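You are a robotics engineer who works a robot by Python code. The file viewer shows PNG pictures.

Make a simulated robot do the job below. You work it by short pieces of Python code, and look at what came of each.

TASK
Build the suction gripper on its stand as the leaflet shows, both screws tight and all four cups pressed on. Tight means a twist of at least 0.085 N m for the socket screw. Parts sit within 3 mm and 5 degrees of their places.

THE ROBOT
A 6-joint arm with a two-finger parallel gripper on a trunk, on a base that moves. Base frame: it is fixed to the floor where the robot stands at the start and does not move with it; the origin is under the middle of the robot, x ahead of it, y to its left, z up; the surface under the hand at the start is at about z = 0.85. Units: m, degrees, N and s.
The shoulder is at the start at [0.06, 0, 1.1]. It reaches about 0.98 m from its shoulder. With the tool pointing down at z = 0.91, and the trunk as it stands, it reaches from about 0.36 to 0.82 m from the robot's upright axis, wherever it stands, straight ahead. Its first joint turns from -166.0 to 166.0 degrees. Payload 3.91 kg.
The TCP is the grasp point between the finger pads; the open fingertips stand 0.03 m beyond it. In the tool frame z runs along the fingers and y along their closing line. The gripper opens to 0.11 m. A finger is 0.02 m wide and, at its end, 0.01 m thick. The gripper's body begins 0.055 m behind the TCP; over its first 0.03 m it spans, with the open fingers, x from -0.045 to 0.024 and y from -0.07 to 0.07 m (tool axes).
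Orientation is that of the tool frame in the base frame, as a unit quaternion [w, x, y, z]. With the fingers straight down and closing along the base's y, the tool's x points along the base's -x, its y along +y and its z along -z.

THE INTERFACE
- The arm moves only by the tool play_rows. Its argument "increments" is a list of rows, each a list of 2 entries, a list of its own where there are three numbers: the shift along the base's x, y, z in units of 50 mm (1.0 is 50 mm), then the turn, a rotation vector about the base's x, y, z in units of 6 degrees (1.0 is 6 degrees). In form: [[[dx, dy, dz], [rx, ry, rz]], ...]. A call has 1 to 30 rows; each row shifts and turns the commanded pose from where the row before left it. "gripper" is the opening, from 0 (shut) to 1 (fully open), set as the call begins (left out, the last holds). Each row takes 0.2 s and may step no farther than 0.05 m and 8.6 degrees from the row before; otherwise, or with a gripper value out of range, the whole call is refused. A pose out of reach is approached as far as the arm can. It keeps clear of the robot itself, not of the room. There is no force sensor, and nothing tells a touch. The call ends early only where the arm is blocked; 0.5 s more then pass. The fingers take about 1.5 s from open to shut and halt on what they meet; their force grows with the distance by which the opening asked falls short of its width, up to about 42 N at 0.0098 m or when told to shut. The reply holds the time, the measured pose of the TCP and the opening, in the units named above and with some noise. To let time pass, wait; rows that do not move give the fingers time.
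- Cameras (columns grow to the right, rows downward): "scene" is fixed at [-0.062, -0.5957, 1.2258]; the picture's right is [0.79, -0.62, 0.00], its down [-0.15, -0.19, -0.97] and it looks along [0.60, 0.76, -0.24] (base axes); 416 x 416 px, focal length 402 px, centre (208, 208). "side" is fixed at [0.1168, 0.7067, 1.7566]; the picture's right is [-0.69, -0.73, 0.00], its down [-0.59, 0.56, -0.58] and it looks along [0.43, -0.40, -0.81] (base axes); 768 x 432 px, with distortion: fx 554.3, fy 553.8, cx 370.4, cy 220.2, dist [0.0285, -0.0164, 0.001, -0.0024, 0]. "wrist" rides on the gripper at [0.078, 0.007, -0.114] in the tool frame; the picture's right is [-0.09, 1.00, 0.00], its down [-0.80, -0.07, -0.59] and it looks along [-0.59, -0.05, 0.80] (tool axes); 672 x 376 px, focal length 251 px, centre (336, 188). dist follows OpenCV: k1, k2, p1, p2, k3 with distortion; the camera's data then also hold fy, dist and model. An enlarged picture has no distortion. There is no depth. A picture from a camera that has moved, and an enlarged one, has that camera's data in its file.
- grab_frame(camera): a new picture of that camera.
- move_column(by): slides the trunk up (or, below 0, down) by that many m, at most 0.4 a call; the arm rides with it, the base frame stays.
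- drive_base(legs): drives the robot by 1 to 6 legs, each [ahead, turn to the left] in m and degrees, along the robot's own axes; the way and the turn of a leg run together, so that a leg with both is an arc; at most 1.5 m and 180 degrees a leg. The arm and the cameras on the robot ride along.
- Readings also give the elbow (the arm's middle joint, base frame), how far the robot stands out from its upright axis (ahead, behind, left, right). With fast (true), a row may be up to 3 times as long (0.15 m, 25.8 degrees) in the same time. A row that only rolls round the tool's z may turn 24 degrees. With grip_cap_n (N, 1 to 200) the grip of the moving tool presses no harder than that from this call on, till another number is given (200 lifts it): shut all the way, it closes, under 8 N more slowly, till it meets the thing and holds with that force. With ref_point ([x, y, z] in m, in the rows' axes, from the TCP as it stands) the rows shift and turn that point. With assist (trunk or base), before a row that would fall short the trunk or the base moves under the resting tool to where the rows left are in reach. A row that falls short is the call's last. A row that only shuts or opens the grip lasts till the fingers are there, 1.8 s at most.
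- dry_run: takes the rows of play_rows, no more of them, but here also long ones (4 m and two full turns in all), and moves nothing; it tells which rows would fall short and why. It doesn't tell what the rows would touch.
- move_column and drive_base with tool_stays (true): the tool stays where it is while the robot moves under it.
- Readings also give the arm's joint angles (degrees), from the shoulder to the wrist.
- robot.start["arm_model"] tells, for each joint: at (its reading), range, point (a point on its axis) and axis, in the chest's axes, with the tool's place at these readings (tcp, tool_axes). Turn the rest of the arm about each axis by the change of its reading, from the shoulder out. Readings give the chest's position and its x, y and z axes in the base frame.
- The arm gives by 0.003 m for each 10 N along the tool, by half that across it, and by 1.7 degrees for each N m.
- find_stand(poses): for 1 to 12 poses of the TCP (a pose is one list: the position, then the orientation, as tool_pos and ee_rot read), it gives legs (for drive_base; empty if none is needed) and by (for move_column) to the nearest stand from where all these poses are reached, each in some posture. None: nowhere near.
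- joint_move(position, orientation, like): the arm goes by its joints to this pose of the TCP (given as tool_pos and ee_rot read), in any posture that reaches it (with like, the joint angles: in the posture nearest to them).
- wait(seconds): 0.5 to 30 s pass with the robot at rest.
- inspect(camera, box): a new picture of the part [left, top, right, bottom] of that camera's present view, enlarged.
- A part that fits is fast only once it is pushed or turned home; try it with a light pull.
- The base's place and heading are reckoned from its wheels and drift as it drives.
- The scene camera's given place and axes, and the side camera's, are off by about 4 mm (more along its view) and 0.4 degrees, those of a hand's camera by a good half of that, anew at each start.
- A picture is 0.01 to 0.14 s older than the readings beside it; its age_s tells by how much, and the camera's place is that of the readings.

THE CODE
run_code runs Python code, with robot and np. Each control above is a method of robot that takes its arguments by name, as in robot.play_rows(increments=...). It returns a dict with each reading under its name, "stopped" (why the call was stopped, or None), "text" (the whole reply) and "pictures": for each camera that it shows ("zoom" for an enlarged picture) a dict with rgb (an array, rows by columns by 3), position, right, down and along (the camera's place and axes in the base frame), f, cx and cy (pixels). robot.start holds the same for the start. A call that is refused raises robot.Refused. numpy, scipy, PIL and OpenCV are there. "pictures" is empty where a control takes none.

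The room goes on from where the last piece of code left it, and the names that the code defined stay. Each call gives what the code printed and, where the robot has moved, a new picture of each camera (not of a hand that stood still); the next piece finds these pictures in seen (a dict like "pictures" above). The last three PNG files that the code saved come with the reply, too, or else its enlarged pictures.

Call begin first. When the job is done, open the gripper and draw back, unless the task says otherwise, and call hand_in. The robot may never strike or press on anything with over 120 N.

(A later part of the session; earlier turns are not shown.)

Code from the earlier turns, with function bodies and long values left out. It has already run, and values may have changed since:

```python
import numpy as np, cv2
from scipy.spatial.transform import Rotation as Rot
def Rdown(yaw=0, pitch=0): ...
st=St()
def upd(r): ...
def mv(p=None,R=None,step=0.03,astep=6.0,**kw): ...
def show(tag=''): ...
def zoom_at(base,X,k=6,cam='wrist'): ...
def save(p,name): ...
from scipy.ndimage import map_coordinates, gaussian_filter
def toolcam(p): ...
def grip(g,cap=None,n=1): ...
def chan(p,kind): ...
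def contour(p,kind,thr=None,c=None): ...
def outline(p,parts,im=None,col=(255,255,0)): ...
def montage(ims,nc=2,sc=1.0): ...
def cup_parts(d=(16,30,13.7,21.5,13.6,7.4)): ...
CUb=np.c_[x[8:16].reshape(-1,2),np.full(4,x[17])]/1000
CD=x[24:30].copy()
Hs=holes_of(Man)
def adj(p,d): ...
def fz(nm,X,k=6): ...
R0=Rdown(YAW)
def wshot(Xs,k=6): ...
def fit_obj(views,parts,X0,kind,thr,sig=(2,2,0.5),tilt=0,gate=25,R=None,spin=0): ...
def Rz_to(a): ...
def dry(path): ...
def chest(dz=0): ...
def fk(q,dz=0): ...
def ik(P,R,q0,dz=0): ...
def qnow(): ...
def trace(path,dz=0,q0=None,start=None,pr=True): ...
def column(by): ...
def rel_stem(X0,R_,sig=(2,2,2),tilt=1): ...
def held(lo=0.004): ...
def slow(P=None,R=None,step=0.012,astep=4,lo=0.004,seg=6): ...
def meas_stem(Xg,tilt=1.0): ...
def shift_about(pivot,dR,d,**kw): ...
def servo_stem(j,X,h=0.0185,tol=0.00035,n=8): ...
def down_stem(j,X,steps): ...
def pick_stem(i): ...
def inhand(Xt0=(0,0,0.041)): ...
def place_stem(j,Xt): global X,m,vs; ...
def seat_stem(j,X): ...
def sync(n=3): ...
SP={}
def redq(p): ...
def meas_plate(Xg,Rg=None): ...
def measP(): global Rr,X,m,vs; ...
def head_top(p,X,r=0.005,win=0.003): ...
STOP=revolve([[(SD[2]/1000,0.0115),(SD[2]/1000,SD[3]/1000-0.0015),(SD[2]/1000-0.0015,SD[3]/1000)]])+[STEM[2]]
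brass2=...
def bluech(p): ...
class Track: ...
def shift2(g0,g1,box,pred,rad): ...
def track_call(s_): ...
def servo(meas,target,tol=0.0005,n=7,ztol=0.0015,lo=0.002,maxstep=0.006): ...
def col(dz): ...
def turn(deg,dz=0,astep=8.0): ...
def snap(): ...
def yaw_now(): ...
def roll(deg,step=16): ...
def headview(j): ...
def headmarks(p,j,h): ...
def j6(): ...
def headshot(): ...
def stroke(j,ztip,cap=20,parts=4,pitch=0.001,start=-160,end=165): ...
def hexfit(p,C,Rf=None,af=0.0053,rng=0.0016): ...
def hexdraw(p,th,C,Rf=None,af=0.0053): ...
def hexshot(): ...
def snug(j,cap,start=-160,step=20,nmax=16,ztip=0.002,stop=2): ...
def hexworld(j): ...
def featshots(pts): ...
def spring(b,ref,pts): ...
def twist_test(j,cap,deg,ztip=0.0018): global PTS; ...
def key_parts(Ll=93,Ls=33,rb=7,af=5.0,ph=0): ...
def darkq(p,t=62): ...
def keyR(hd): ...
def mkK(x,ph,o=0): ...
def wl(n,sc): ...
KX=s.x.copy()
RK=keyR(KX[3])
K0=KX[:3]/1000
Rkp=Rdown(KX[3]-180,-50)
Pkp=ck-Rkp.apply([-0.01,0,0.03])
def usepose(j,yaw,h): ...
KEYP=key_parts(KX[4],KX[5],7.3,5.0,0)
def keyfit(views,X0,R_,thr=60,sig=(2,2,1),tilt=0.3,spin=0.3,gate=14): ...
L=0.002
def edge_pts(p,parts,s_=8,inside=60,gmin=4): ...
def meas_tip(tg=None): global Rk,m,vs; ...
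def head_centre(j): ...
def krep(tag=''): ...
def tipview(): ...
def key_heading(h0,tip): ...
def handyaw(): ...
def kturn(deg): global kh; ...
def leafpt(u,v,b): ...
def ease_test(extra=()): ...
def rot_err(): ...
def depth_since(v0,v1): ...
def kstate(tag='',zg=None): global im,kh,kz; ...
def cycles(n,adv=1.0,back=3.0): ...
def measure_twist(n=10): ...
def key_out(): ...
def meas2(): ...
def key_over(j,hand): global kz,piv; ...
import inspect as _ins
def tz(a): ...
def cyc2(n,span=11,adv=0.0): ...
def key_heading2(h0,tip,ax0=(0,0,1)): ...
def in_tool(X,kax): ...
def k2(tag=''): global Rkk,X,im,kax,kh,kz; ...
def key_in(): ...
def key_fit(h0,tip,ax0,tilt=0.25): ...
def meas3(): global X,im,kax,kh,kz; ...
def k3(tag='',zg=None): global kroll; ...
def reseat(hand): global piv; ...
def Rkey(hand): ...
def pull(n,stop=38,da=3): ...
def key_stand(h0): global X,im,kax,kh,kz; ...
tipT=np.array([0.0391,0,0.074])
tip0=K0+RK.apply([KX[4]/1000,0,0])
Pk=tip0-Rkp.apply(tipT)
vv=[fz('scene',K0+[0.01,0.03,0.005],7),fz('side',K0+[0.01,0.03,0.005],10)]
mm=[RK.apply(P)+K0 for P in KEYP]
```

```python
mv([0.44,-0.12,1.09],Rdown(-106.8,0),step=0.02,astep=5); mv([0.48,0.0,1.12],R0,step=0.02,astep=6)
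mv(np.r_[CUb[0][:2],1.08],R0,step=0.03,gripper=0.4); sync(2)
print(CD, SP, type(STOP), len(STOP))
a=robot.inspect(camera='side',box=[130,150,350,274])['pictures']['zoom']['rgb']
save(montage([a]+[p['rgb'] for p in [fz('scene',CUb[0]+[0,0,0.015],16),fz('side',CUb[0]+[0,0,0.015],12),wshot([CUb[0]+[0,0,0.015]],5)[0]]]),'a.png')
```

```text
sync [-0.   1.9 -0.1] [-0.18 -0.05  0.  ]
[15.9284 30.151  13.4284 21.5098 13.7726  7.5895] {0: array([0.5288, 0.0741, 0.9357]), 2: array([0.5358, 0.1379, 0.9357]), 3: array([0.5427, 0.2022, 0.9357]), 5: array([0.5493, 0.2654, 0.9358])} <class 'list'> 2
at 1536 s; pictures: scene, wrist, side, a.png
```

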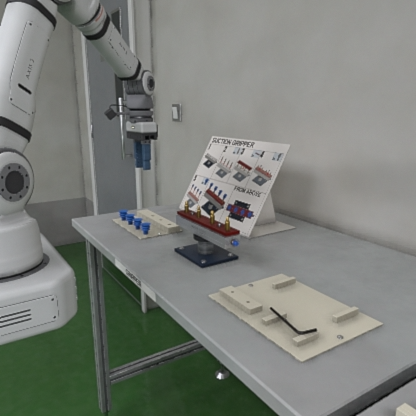

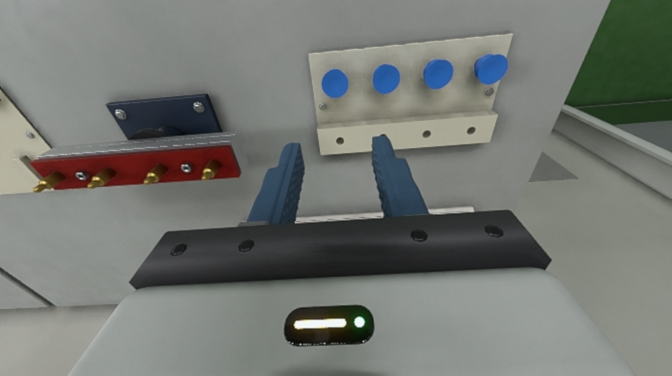

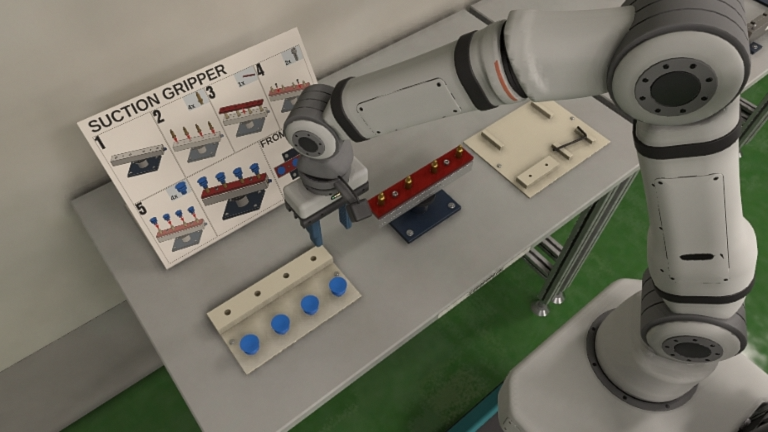

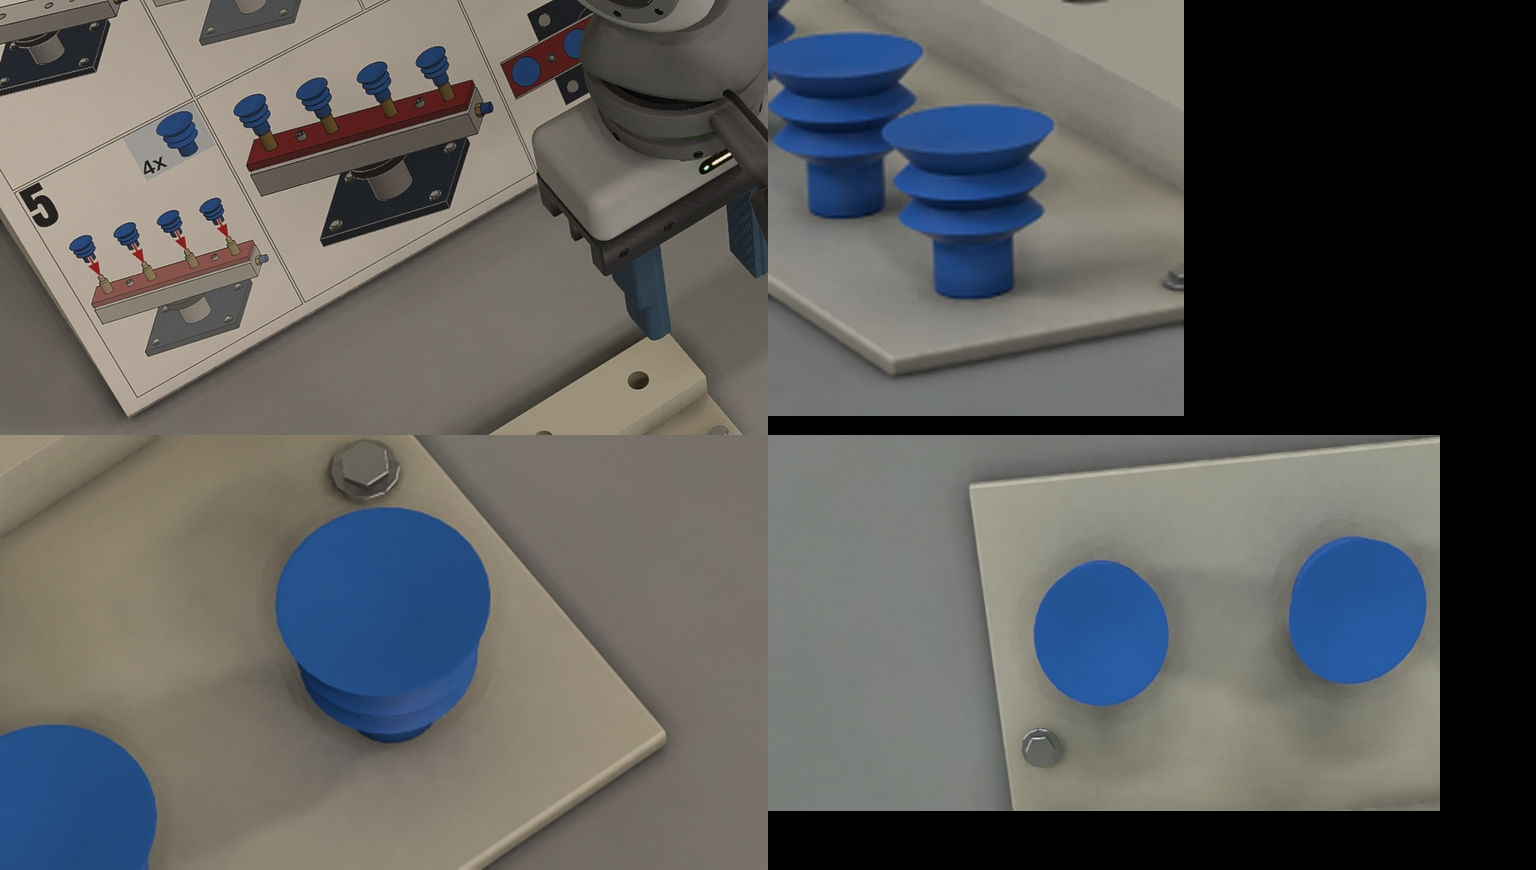

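```python
print([ (P[:,2].min().round(4),P[:,2].max().round(4),np.hypot(P[:,0],P[:,1]).max().round(4)) for P in STOP]); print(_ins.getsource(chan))
CP=cup_parts(CD)
def stem_top(i,wrist=False):
    vs=[fz('scene',SP[i]+[0,0,0.03],20),fz('side',SP[i]+[0,0,0.03],20)]
    X,R_,m,q=fit_obj(vs,STOP,SP[i],'brass2',None,sig=(1,1,0.3),tilt=0.5,gate=12)
    return X+R_.apply([0,0,0.0414]),R_.apply([0,0,1]),q,[outline(p,m) for p in vs]
ST={}; ims=[]
for i in (0,2,3,5):
    T,a,q,im=stem_top(i); ST[i]=T; ims+=im; print(i,T,((T-Hs[i])*1000).round(2),np.degrees(a[:2]).round(2),q)
save(montage(ims[:4]),'a.png'); save(montage(ims[4:]),'b.png')
ims=[]
for k in range(4):
    vs=[fz('scene',CUb[k]+[0,0,0.015],14),fz('side',CUb[k]+[0,0,0.015],12),wshot([CUb[k]+[0,0,0.015]],6)[0]]
    X,R_,m,q=fit_obj(vs,CP,np.array(CUb[k]),'blue',0.27,gate=12); print(k,X,((X-CUb[k])*1000).round(2),q)
    if k==0: ims=[outline(p,m) for p in vs]
save(montage(ims),'c.png')
```

```text
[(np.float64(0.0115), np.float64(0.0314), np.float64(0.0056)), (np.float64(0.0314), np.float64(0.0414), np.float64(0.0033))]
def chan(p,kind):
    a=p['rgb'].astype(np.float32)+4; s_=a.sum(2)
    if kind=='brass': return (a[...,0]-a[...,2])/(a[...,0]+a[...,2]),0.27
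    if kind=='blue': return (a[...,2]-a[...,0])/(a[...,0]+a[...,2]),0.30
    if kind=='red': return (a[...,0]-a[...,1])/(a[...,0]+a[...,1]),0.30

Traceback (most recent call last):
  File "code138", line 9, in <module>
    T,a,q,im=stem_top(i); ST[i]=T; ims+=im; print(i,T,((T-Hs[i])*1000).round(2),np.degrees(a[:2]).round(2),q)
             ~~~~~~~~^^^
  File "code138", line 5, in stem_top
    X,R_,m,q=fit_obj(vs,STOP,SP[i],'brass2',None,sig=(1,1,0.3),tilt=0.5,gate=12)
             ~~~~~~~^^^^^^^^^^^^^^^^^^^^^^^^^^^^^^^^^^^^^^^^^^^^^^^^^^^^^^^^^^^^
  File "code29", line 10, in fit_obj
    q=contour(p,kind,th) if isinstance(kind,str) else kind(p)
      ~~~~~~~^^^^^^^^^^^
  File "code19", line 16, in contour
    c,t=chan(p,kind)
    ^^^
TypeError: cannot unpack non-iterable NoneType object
at 1536 s; pictures: 3670_zoom.png, 3671_zoom.png
```

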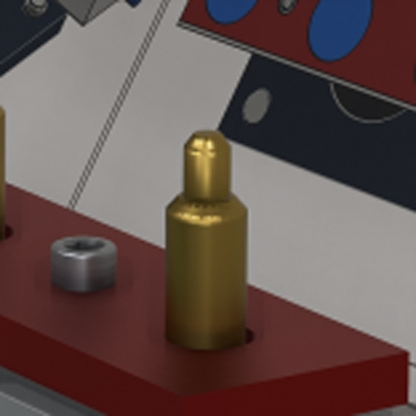

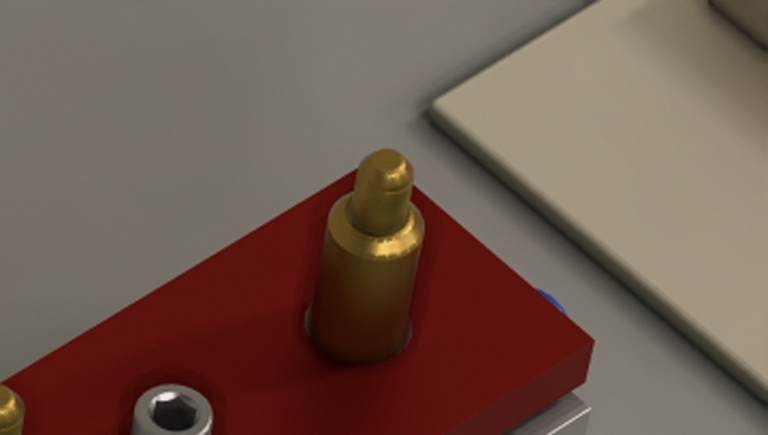

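```python
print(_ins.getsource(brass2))
def stem_top(i):
    vs=[fz('scene',SP[i]+[0,0,0.03],20),fz('side',SP[i]+[0,0,0.03],20)]
    X,R_,m,q=fit_obj(vs,STOP,SP[i],brass2,None,sig=(1,1,0.3),tilt=0.5,gate=12)
    return X+R_.apply([0,0,0.0414]),R_.apply([0,0,1]),q,[outline(p,m) for p in vs]
ST={}; ims=[]
for i in (0,2,3,5):
    T,a,q,im=stem_top(i); ST[i]=T; ims+=im; print(i,T,((T-Hs[i])*1000).round(2),np.degrees(a[:2]).round(2),q)
save(montage(ims[:4]),'a.png'); save(montage(ims[4:]),'b.png')
ims=[]
for k in range(4):
    vs=[fz('scene',CUb[k]+[0,0,0.015],14),fz('side',CUb[k]+[0,0,0.015],12),wshot([CUb[k]+[0,0,0.015]],6)[0]]
    X,R_,m,q=fit_obj(vs,CP,np.array(CUb[k]),'blue',0.27,gate=12); print(k,X,((X-CUb[k])*1000).round(2),q)
    if k==0: ims=[outline(p,m) for p in vs]
save(montage(ims),'c.png')
```

```text
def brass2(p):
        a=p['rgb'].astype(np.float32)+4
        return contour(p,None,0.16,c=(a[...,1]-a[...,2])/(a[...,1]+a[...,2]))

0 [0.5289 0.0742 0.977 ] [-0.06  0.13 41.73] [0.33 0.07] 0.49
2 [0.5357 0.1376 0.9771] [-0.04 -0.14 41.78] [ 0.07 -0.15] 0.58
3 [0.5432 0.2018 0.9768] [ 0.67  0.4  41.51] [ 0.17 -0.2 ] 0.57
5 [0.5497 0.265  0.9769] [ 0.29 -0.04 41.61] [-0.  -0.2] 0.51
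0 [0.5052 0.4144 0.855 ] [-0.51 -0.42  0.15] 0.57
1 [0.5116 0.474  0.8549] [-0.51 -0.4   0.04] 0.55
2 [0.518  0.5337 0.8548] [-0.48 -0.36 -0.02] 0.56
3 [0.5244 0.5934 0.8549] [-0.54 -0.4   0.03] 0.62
at 1536 s; pictures: a.png, b.png, c.png
```

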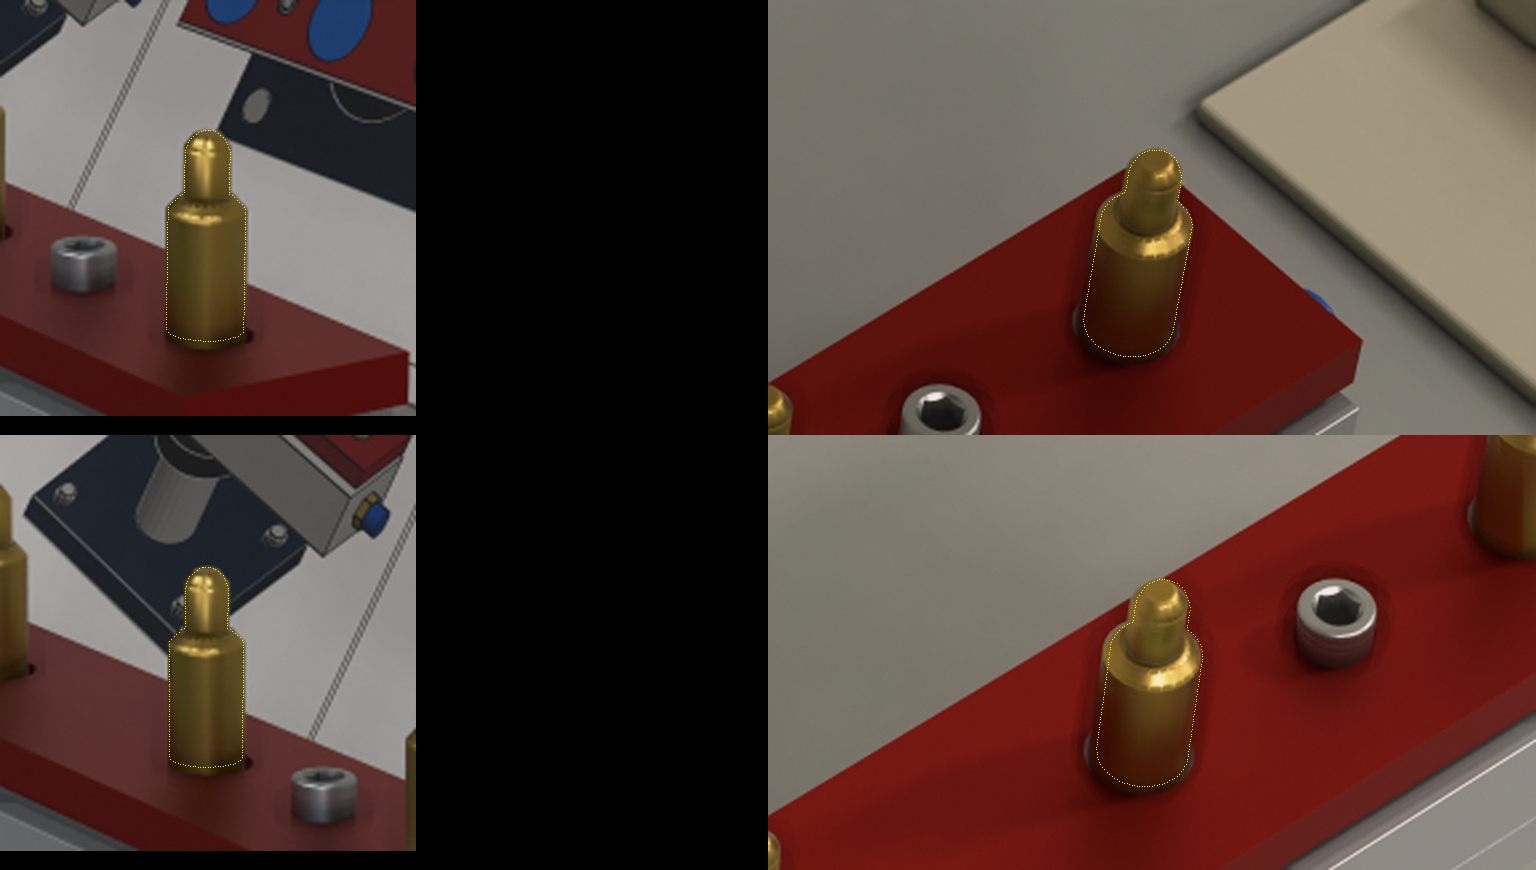

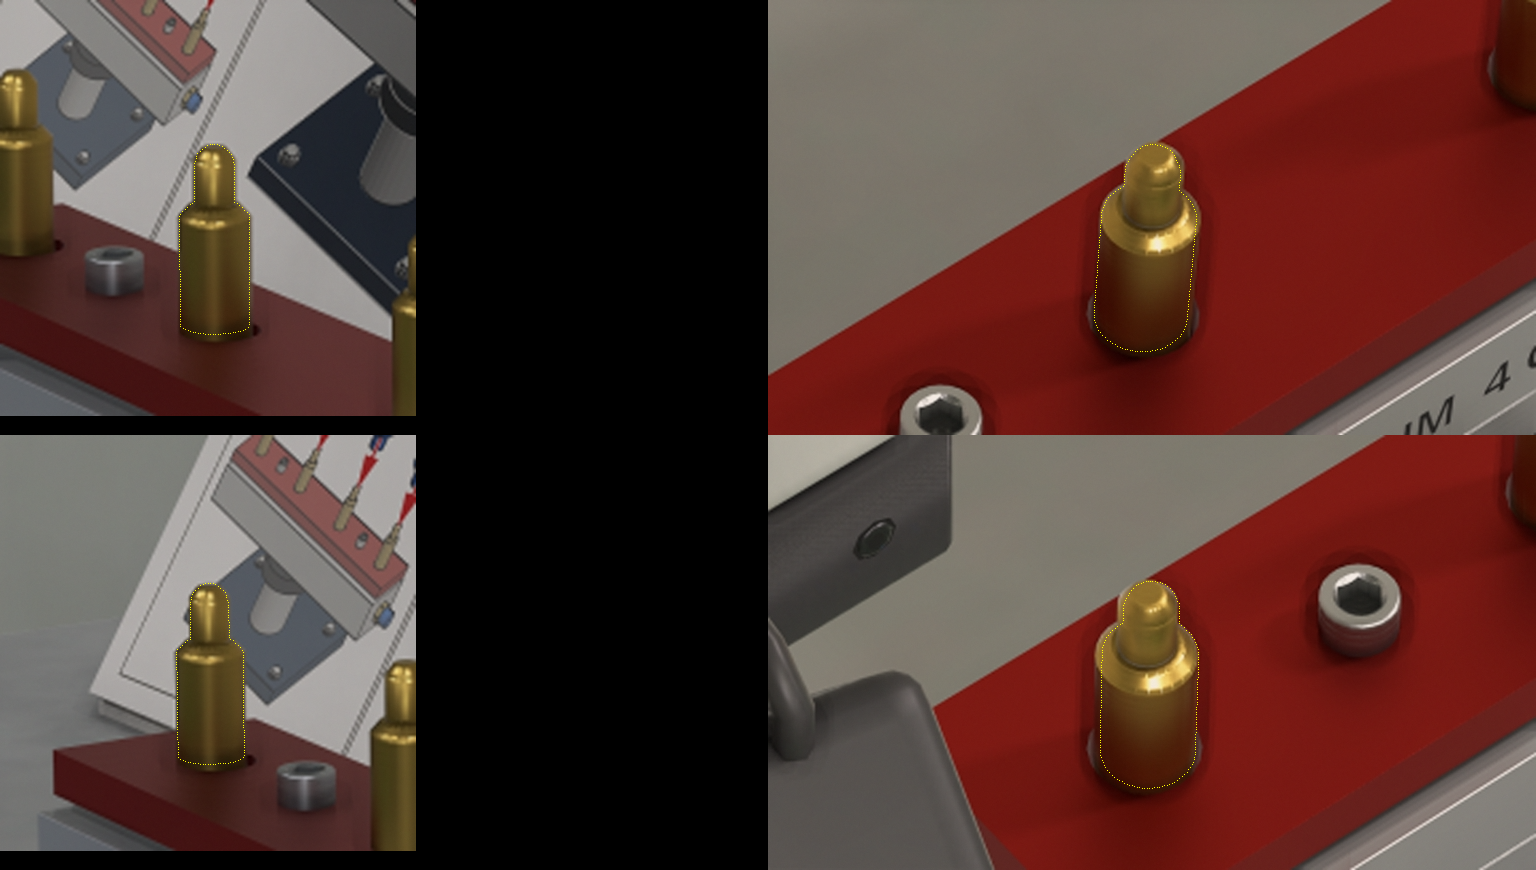

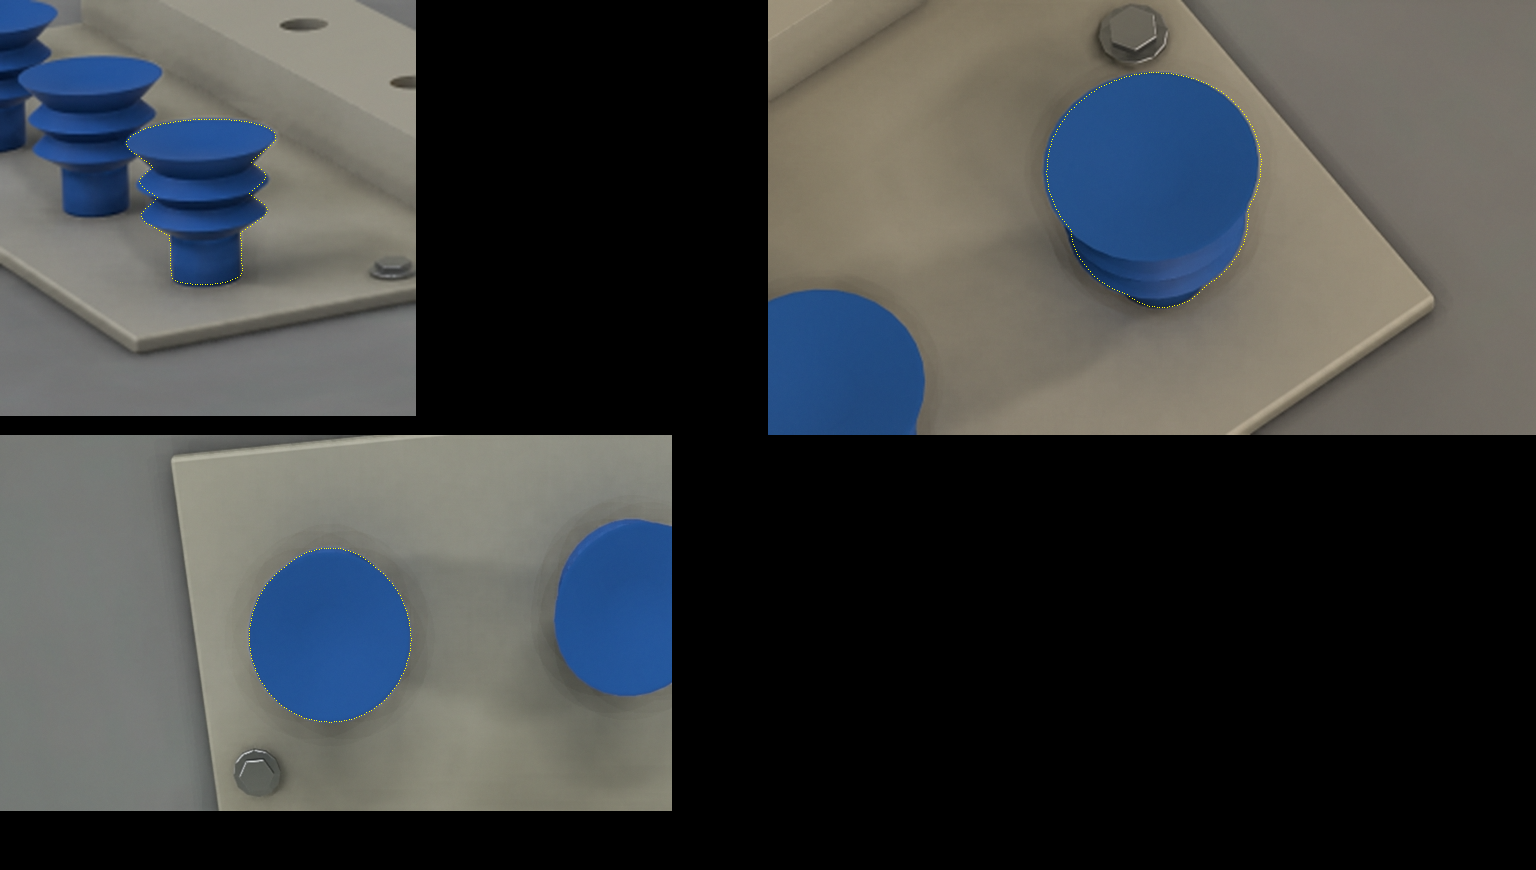

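```python
CU=[np.array(c)+[-0.0004,-0.0003,0] for c in CUb]
def cup_in_tool(g):
    """cup's foot in the tool frame from the wrist picture, height taken from the guess"""
    p=tipv=toolcam(zoom_at(st.tb,g+[0,0,-0.012],4))
    Rc=Rot.from_euler('x',180,degrees=True)
    X,R_,m,q=fit_obj([p],CP,g,'blue',0.42,sig=(2,2,0.2),tilt=0.01,gate=25,R=Rc)
    return X,q,outline(p,m)
k=0
mv(CU[k]+[0,0,0.075],R0,step=0.02); upd(robot.wait(seconds=0.5)); show()
g=st.R.inv().apply(CU[k]-st.p); Xc,q,o=cup_in_tool(g); print(g,Xc,q)
save(montage([o,fz('scene',CU[k]+[0,0,0.03],8)['rgb']]),'a.png')
```

```text
p [0.5075 0.4117 0.9316] err mm [ 2.24 -2.84  1.74] deg [-0.22  0.13  0.04] gap 0.0436 t 1539.0
[0.0024 0.0029 0.0767] [0.0012 0.0024 0.0769] 1.0
at 1539 s; pictures: scene, wrist, side, a.png
```

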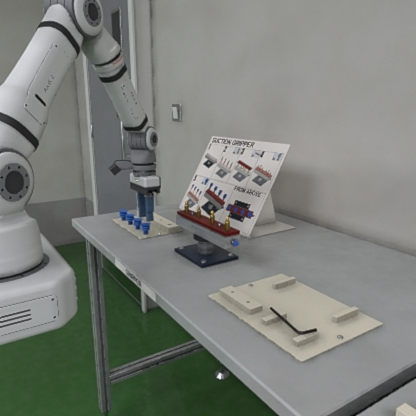

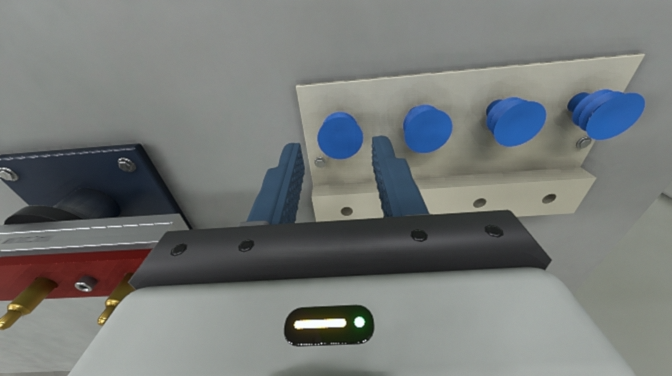

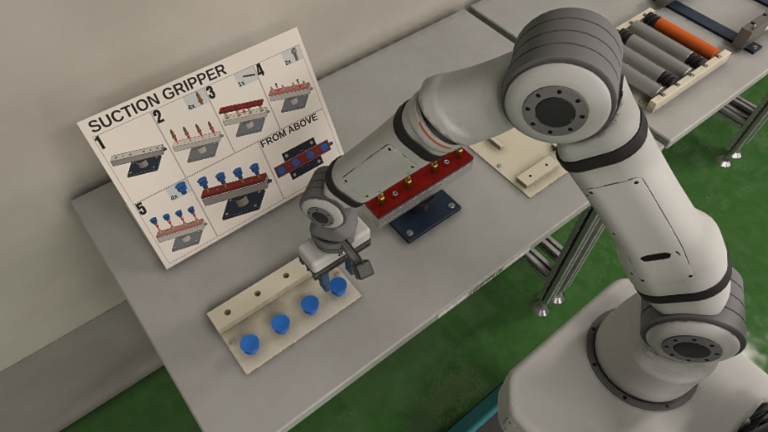

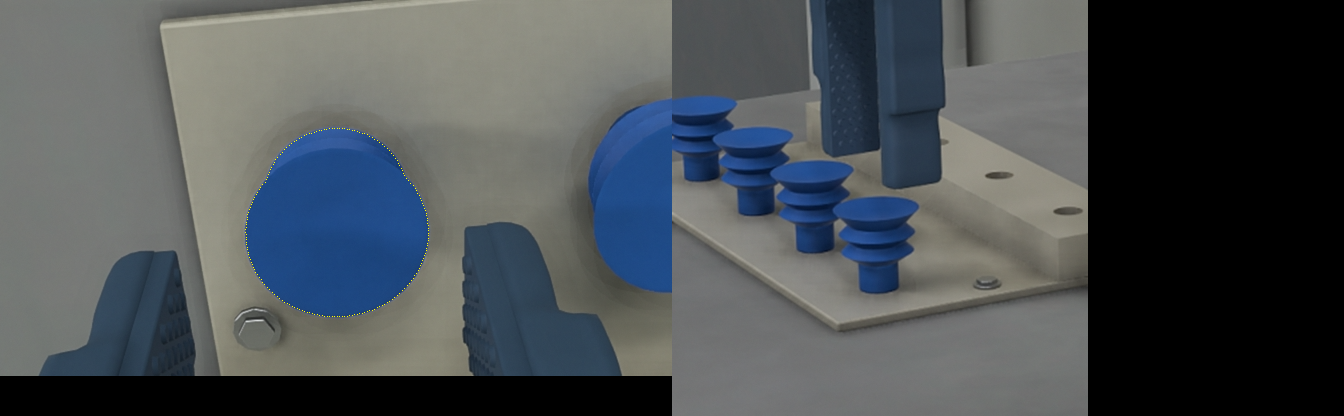

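```python
def centre_on_cup(k,h,tol=0.0006,n=5):
    for it in range(n):
        upd(robot.wait(seconds=0.5))
        g=st.R.inv().apply(CU[k]-st.p); g[2]=(g[2]*0.6+h*0.4)
        Xc,q,o=cup_in_tool(g); print('  cup in tool',(Xc*1000).round(1),q)
        if q<0.5: raise RuntimeError('poor fit')
        if np.hypot(Xc[0]*0.7,Xc[1])<tol and abs(Xc[2]-h)<0.0015: break
        if it<n-1:
            d=st.cR.apply(Xc-[0,0,h]); mv(st.cp+0.8*d,step=0.003)
    return o
o=centre_on_cup(k,0.075,tol=0.001)
mv(st.cp-[0,0,0.032],step=0.008); o=centre_on_cup(k,0.043)
grip(0,20); upd(robot.wait(seconds=0.7)); print('gap',st.gap); show()
g=st.R.inv().apply(CU[k]-st.p); Xc,q,o2=cup_in_tool(g); print(g,Xc,q)
save(montage([o,o2,fz('scene',CU[k]+[0,0,0.02],12)['rgb']]),'a.png')
```

```text
cup in tool [ 1.5  2.4 76.3] 0.9
  cup in tool [ 0.4  0.5 74. ] 0.9
  cup in tool [-0.8 -1.4 43. ] 0.99
  cup in tool [ 0.2 -0.9 42.6] 1.0
  cup in tool [ 0.6  0.8 42.5] 1.0
  cup in tool [-0.7 -0.1 43. ] 1.0
gap 0.0294
 p [0.5042 0.4144 0.8978] err mm [ 0.03 -0.96  0.22] deg [0.13 0.34 0.04] gap 0.0294 t 1547.4
[-0.0013  0.0002  0.0429] [-0.0002 -0.0002  0.043 ] 0.68
at 1547 s; pictures: scene, wrist, side, a.png
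```

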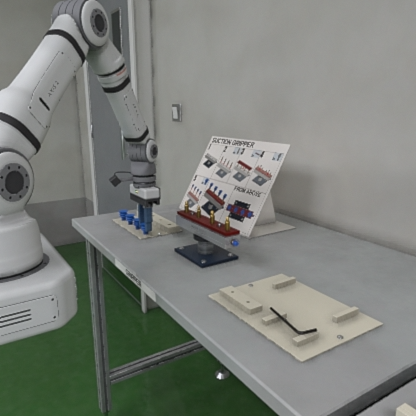

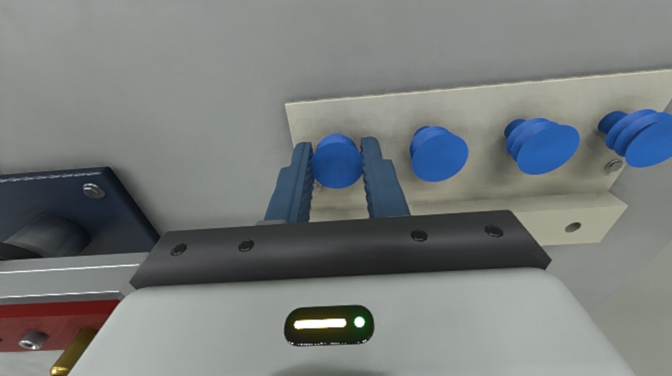

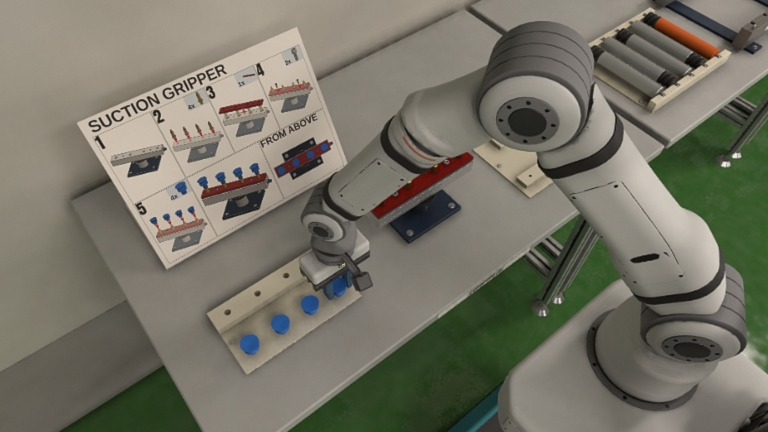

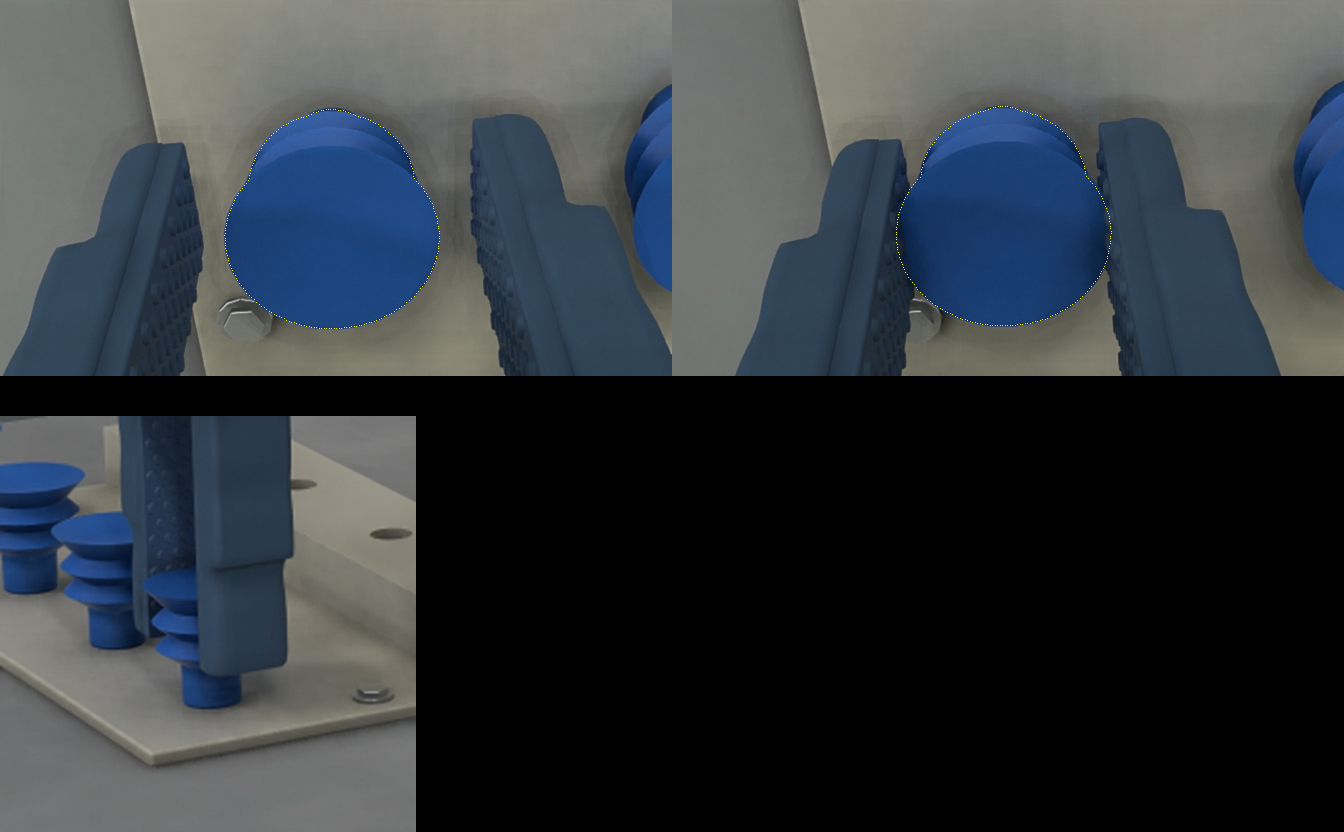

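```python
LC=0.025; cT=np.array([0,0,0.043])
slow(st.cp+[0,0,0.012],step=0.004,lo=LC); slow([st.cp[0],st.cp[1],1.065],lo=LC)
i=5
slow(np.r_[ST[i][:2],1.065],R0,lo=LC); sync(2)
slow(ST[i]+[0,0,0.007+0.043],R0,step=0.008,lo=LC); upd(robot.wait(seconds=0.5)); show()
Xc,q,o2=cup_in_tool(cT); print(Xc,q)
g=st.p+st.R.apply(Xc)
vs=[fz('scene',g+[0,0,0.003],14),fz('side',g+[0,0,0.003],14)]
save(montage([o2]+[outline(p,[P+g for P in CP]) for p in vs]),'a.png'); print((g-ST[i])*1000)
```

```text
sync [-0.  -1.1 -0.5] [0.12 0.46 0.14]
 p [0.5507 0.2651 1.0272] err mm [1.05 0.14 0.29] deg [ 0.1  -0.23  0.16] gap 0.0294 t 1559.0
[-0.0002 -0.0002  0.0431] 0.69
[ 1.414  -0.0035  7.1878]
at 1559 s; pictures: scene, wrist, side, a.png
```

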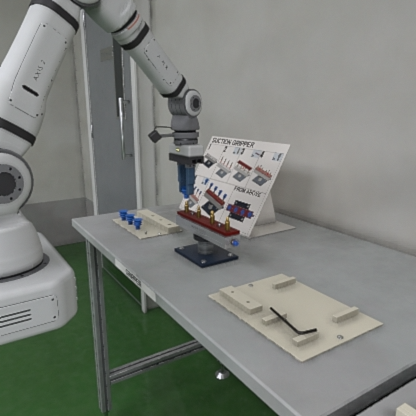

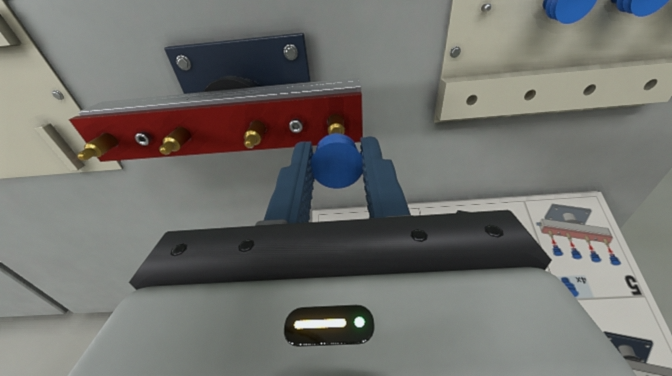

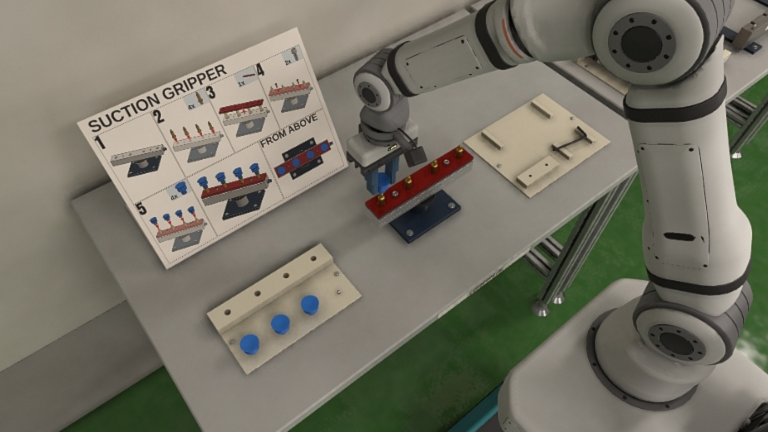

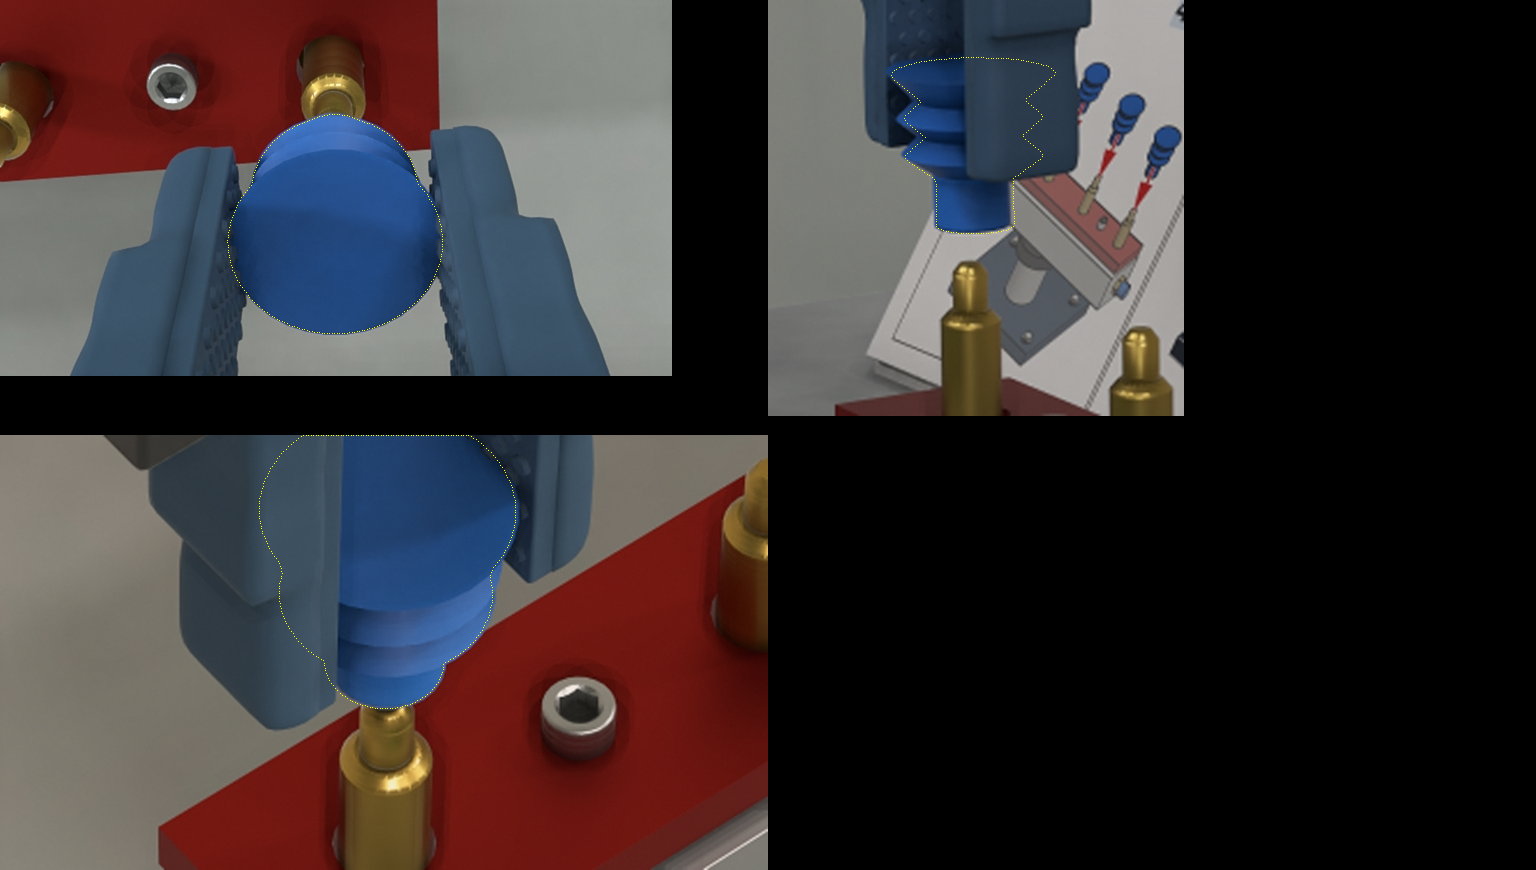

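```python
def blue_pts(p):
    a=p['rgb'].astype(np.float32)+4
    c=(a[...,2]-a[...,1])/(a[...,2]+a[...,1])   # cups are bluer than the fingers
    c2=(a[...,2]-a[...,0])/(a[...,2]+a[...,0])
    q=contour(p,None,0.33,c=c2)
    # keep edges whose inside is cup-blue and whose outside is not finger
    cm=cv2.dilate((gaussian_filter(c,1)>0.2).astype(np.uint8),np.ones((7,7),np.uint8))
    return q[cm[q[:,1].astype(int),q[:,0].astype(int)]>0]
def meas_cup(g=None,tilt=0.5):
    global im,cax,cq
    g=(st.p+st.R.apply(cT)+st.cp+st.cR.apply(cT))/2 if g is None else g
    vs=[fz('scene',g+[0,0,0.006],16),fz('side',g+[0,0,0.008],14)]
    X=g
    for gate in (16,6):
        X,R_,m,cq=fit_obj(vs,CP,X,blue_pts,None,sig=(2,2,2),tilt=tilt,gate=gate)
    cax=R_.apply([0,0,1]); im=[outline(p,m) for p in vs]
    for p,I in zip(vs,im):
        for u,v in blue_pts(p)[::2]: I[int(v),int(u)]=(255,0,255)
    return X
X=meas_cup(); print((X-ST[i])*1000,np.degrees(cax[:2]),cq)
save(montage(im),'a.png')
```

```text
[1.1086 0.1242 7.8391] [-0.4403 -0.1256] 0.54
at 1559 s; pictures: a.png
```

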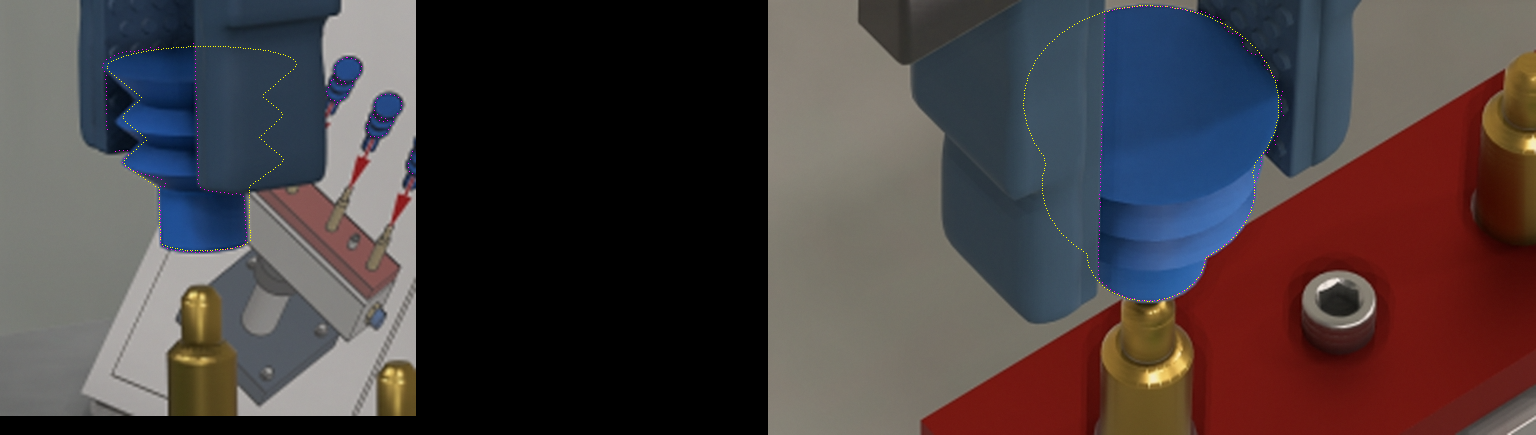

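```python
def cstate(tag='',g=None):
    global cz,cX
    upd(robot.wait(seconds=0.5)); held(LC)
    cX=meas_cup(g); cz=cX[2]-ST[i][2]
    print(tag,'cup',((cX-ST[i])*1000).round(2),'lean',np.degrees(cax[:2]).round(2),'q',cq,'aim',round((st.cp+st.off-ST[i])[2]*1000,1),'read',round((st.p+st.R.apply(cT)-ST[i])[2]*1000,1),'gap',st.gap)
def cup_over():
    global cz
    X=meas_cup(); mv(st.cp+ST[i]+[0,0,0.003]-X,step=0.003)
    P=servo(meas_cup,ST[i]+[0,0,0.003],tol=0.0004,n=12,ztol=0.0012,lo=LC); cstate('over')
cup_over()
for dz in (0.003,0.002,0.002,0.002):
    z0=cz; col(-dz); cstate('down',np.r_[cX[:2],cX[2]-dz*0.8])
    if z0-cz<dz*0.4: print('resists'); break
save(montage(im),'a.png')
```

```text
err mm [ 0.13  0.08 -0.34]
over cup [0.13 0.08 2.69] lean [-0.37 -0.17] q 0.53 aim 2.7 read 1.6 gap 0.0294
down cup [-0.32 -0.66 -0.53] lean [-0.42 -0.11] q 0.51 aim -0.3 read -1.2 gap 0.0294
down cup [-0.05  0.25 -2.58] lean [-0.53 -0.08] q 0.54 aim -2.3 read -2.8 gap 0.0294
down cup [ 0.13  0.12 -4.23] lean [-0.55 -0.06] q 0.54 aim -4.3 read -4.9 gap 0.0294
down cup [ 0.1  -0.16 -6.42] lean [-0.59 -0.07] q 0.51 aim -6.3 read -6.1 gap 0.0294
at 1567 s; pictures: scene, wrist, side, a.png
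```

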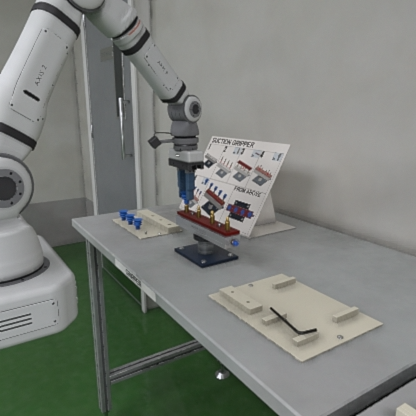

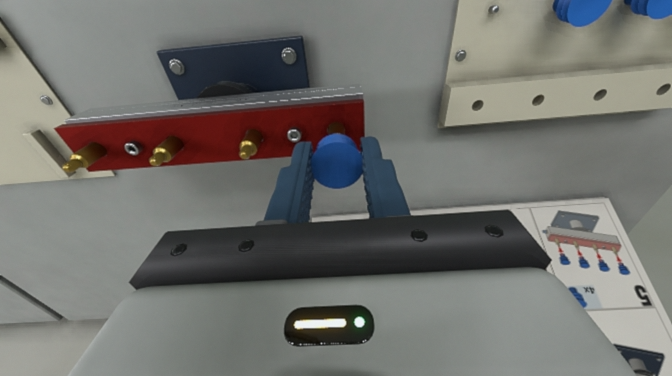

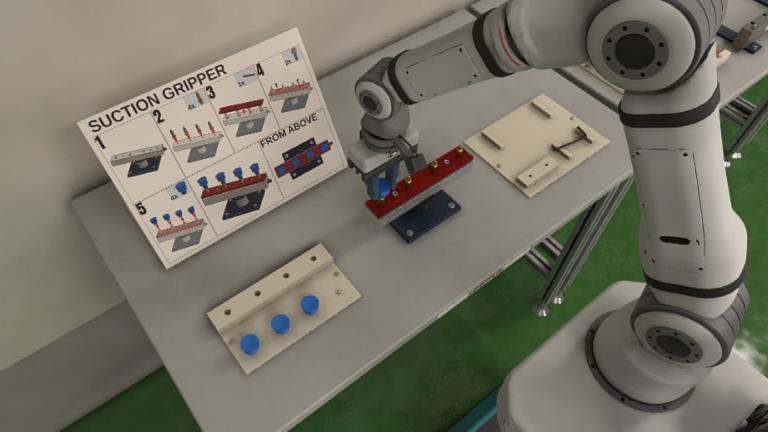

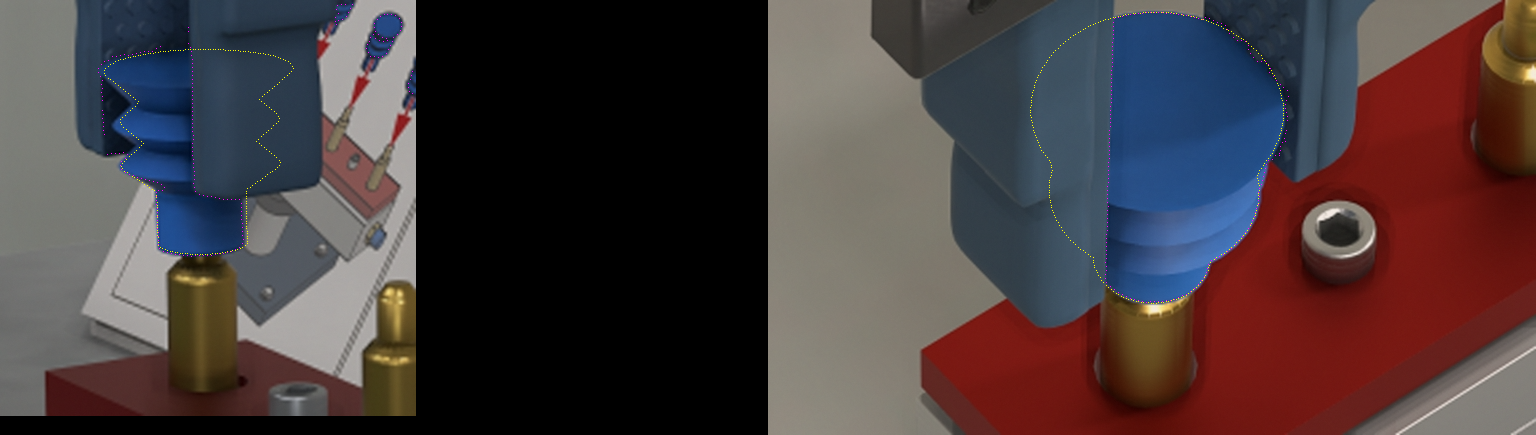

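```python
grip(0,30); 
for n in range(7):
    col(-0.0015); cstate('press',np.r_[cX[:2],cX[2]-0.0006])
    lag=cz-(st.cp+st.off-ST[i])[2]
    if lag>0.0045: break
save(montage(im),'a.png')
```

```text
press cup [ 0.35 -0.06 -7.91] lean [-0.59  0.02] q 0.51 aim -7.8 read -7.8 gap 0.0293
press cup [ 0.37  0.29 -8.97] lean [-0.53  0.01] q 0.53 aim -9.3 read -9.4 gap 0.0293
press cup [ 0.37  0.26 -8.98] lean [-0.46 -0.02] q 0.52 aim -10.8 read -9.4 gap 0.0293
press cup [ 0.35  0.28 -8.91] lean [-0.45 -0.07] q 0.52 aim -12.3 read -9.4 gap 0.0293
press cup [ 0.35  0.24 -8.95] lean [-0.31 -0.04] q 0.54 aim -13.8 read -9.5 gap 0.0293
at 1576 s; pictures: scene, wrist, side, a.png
```

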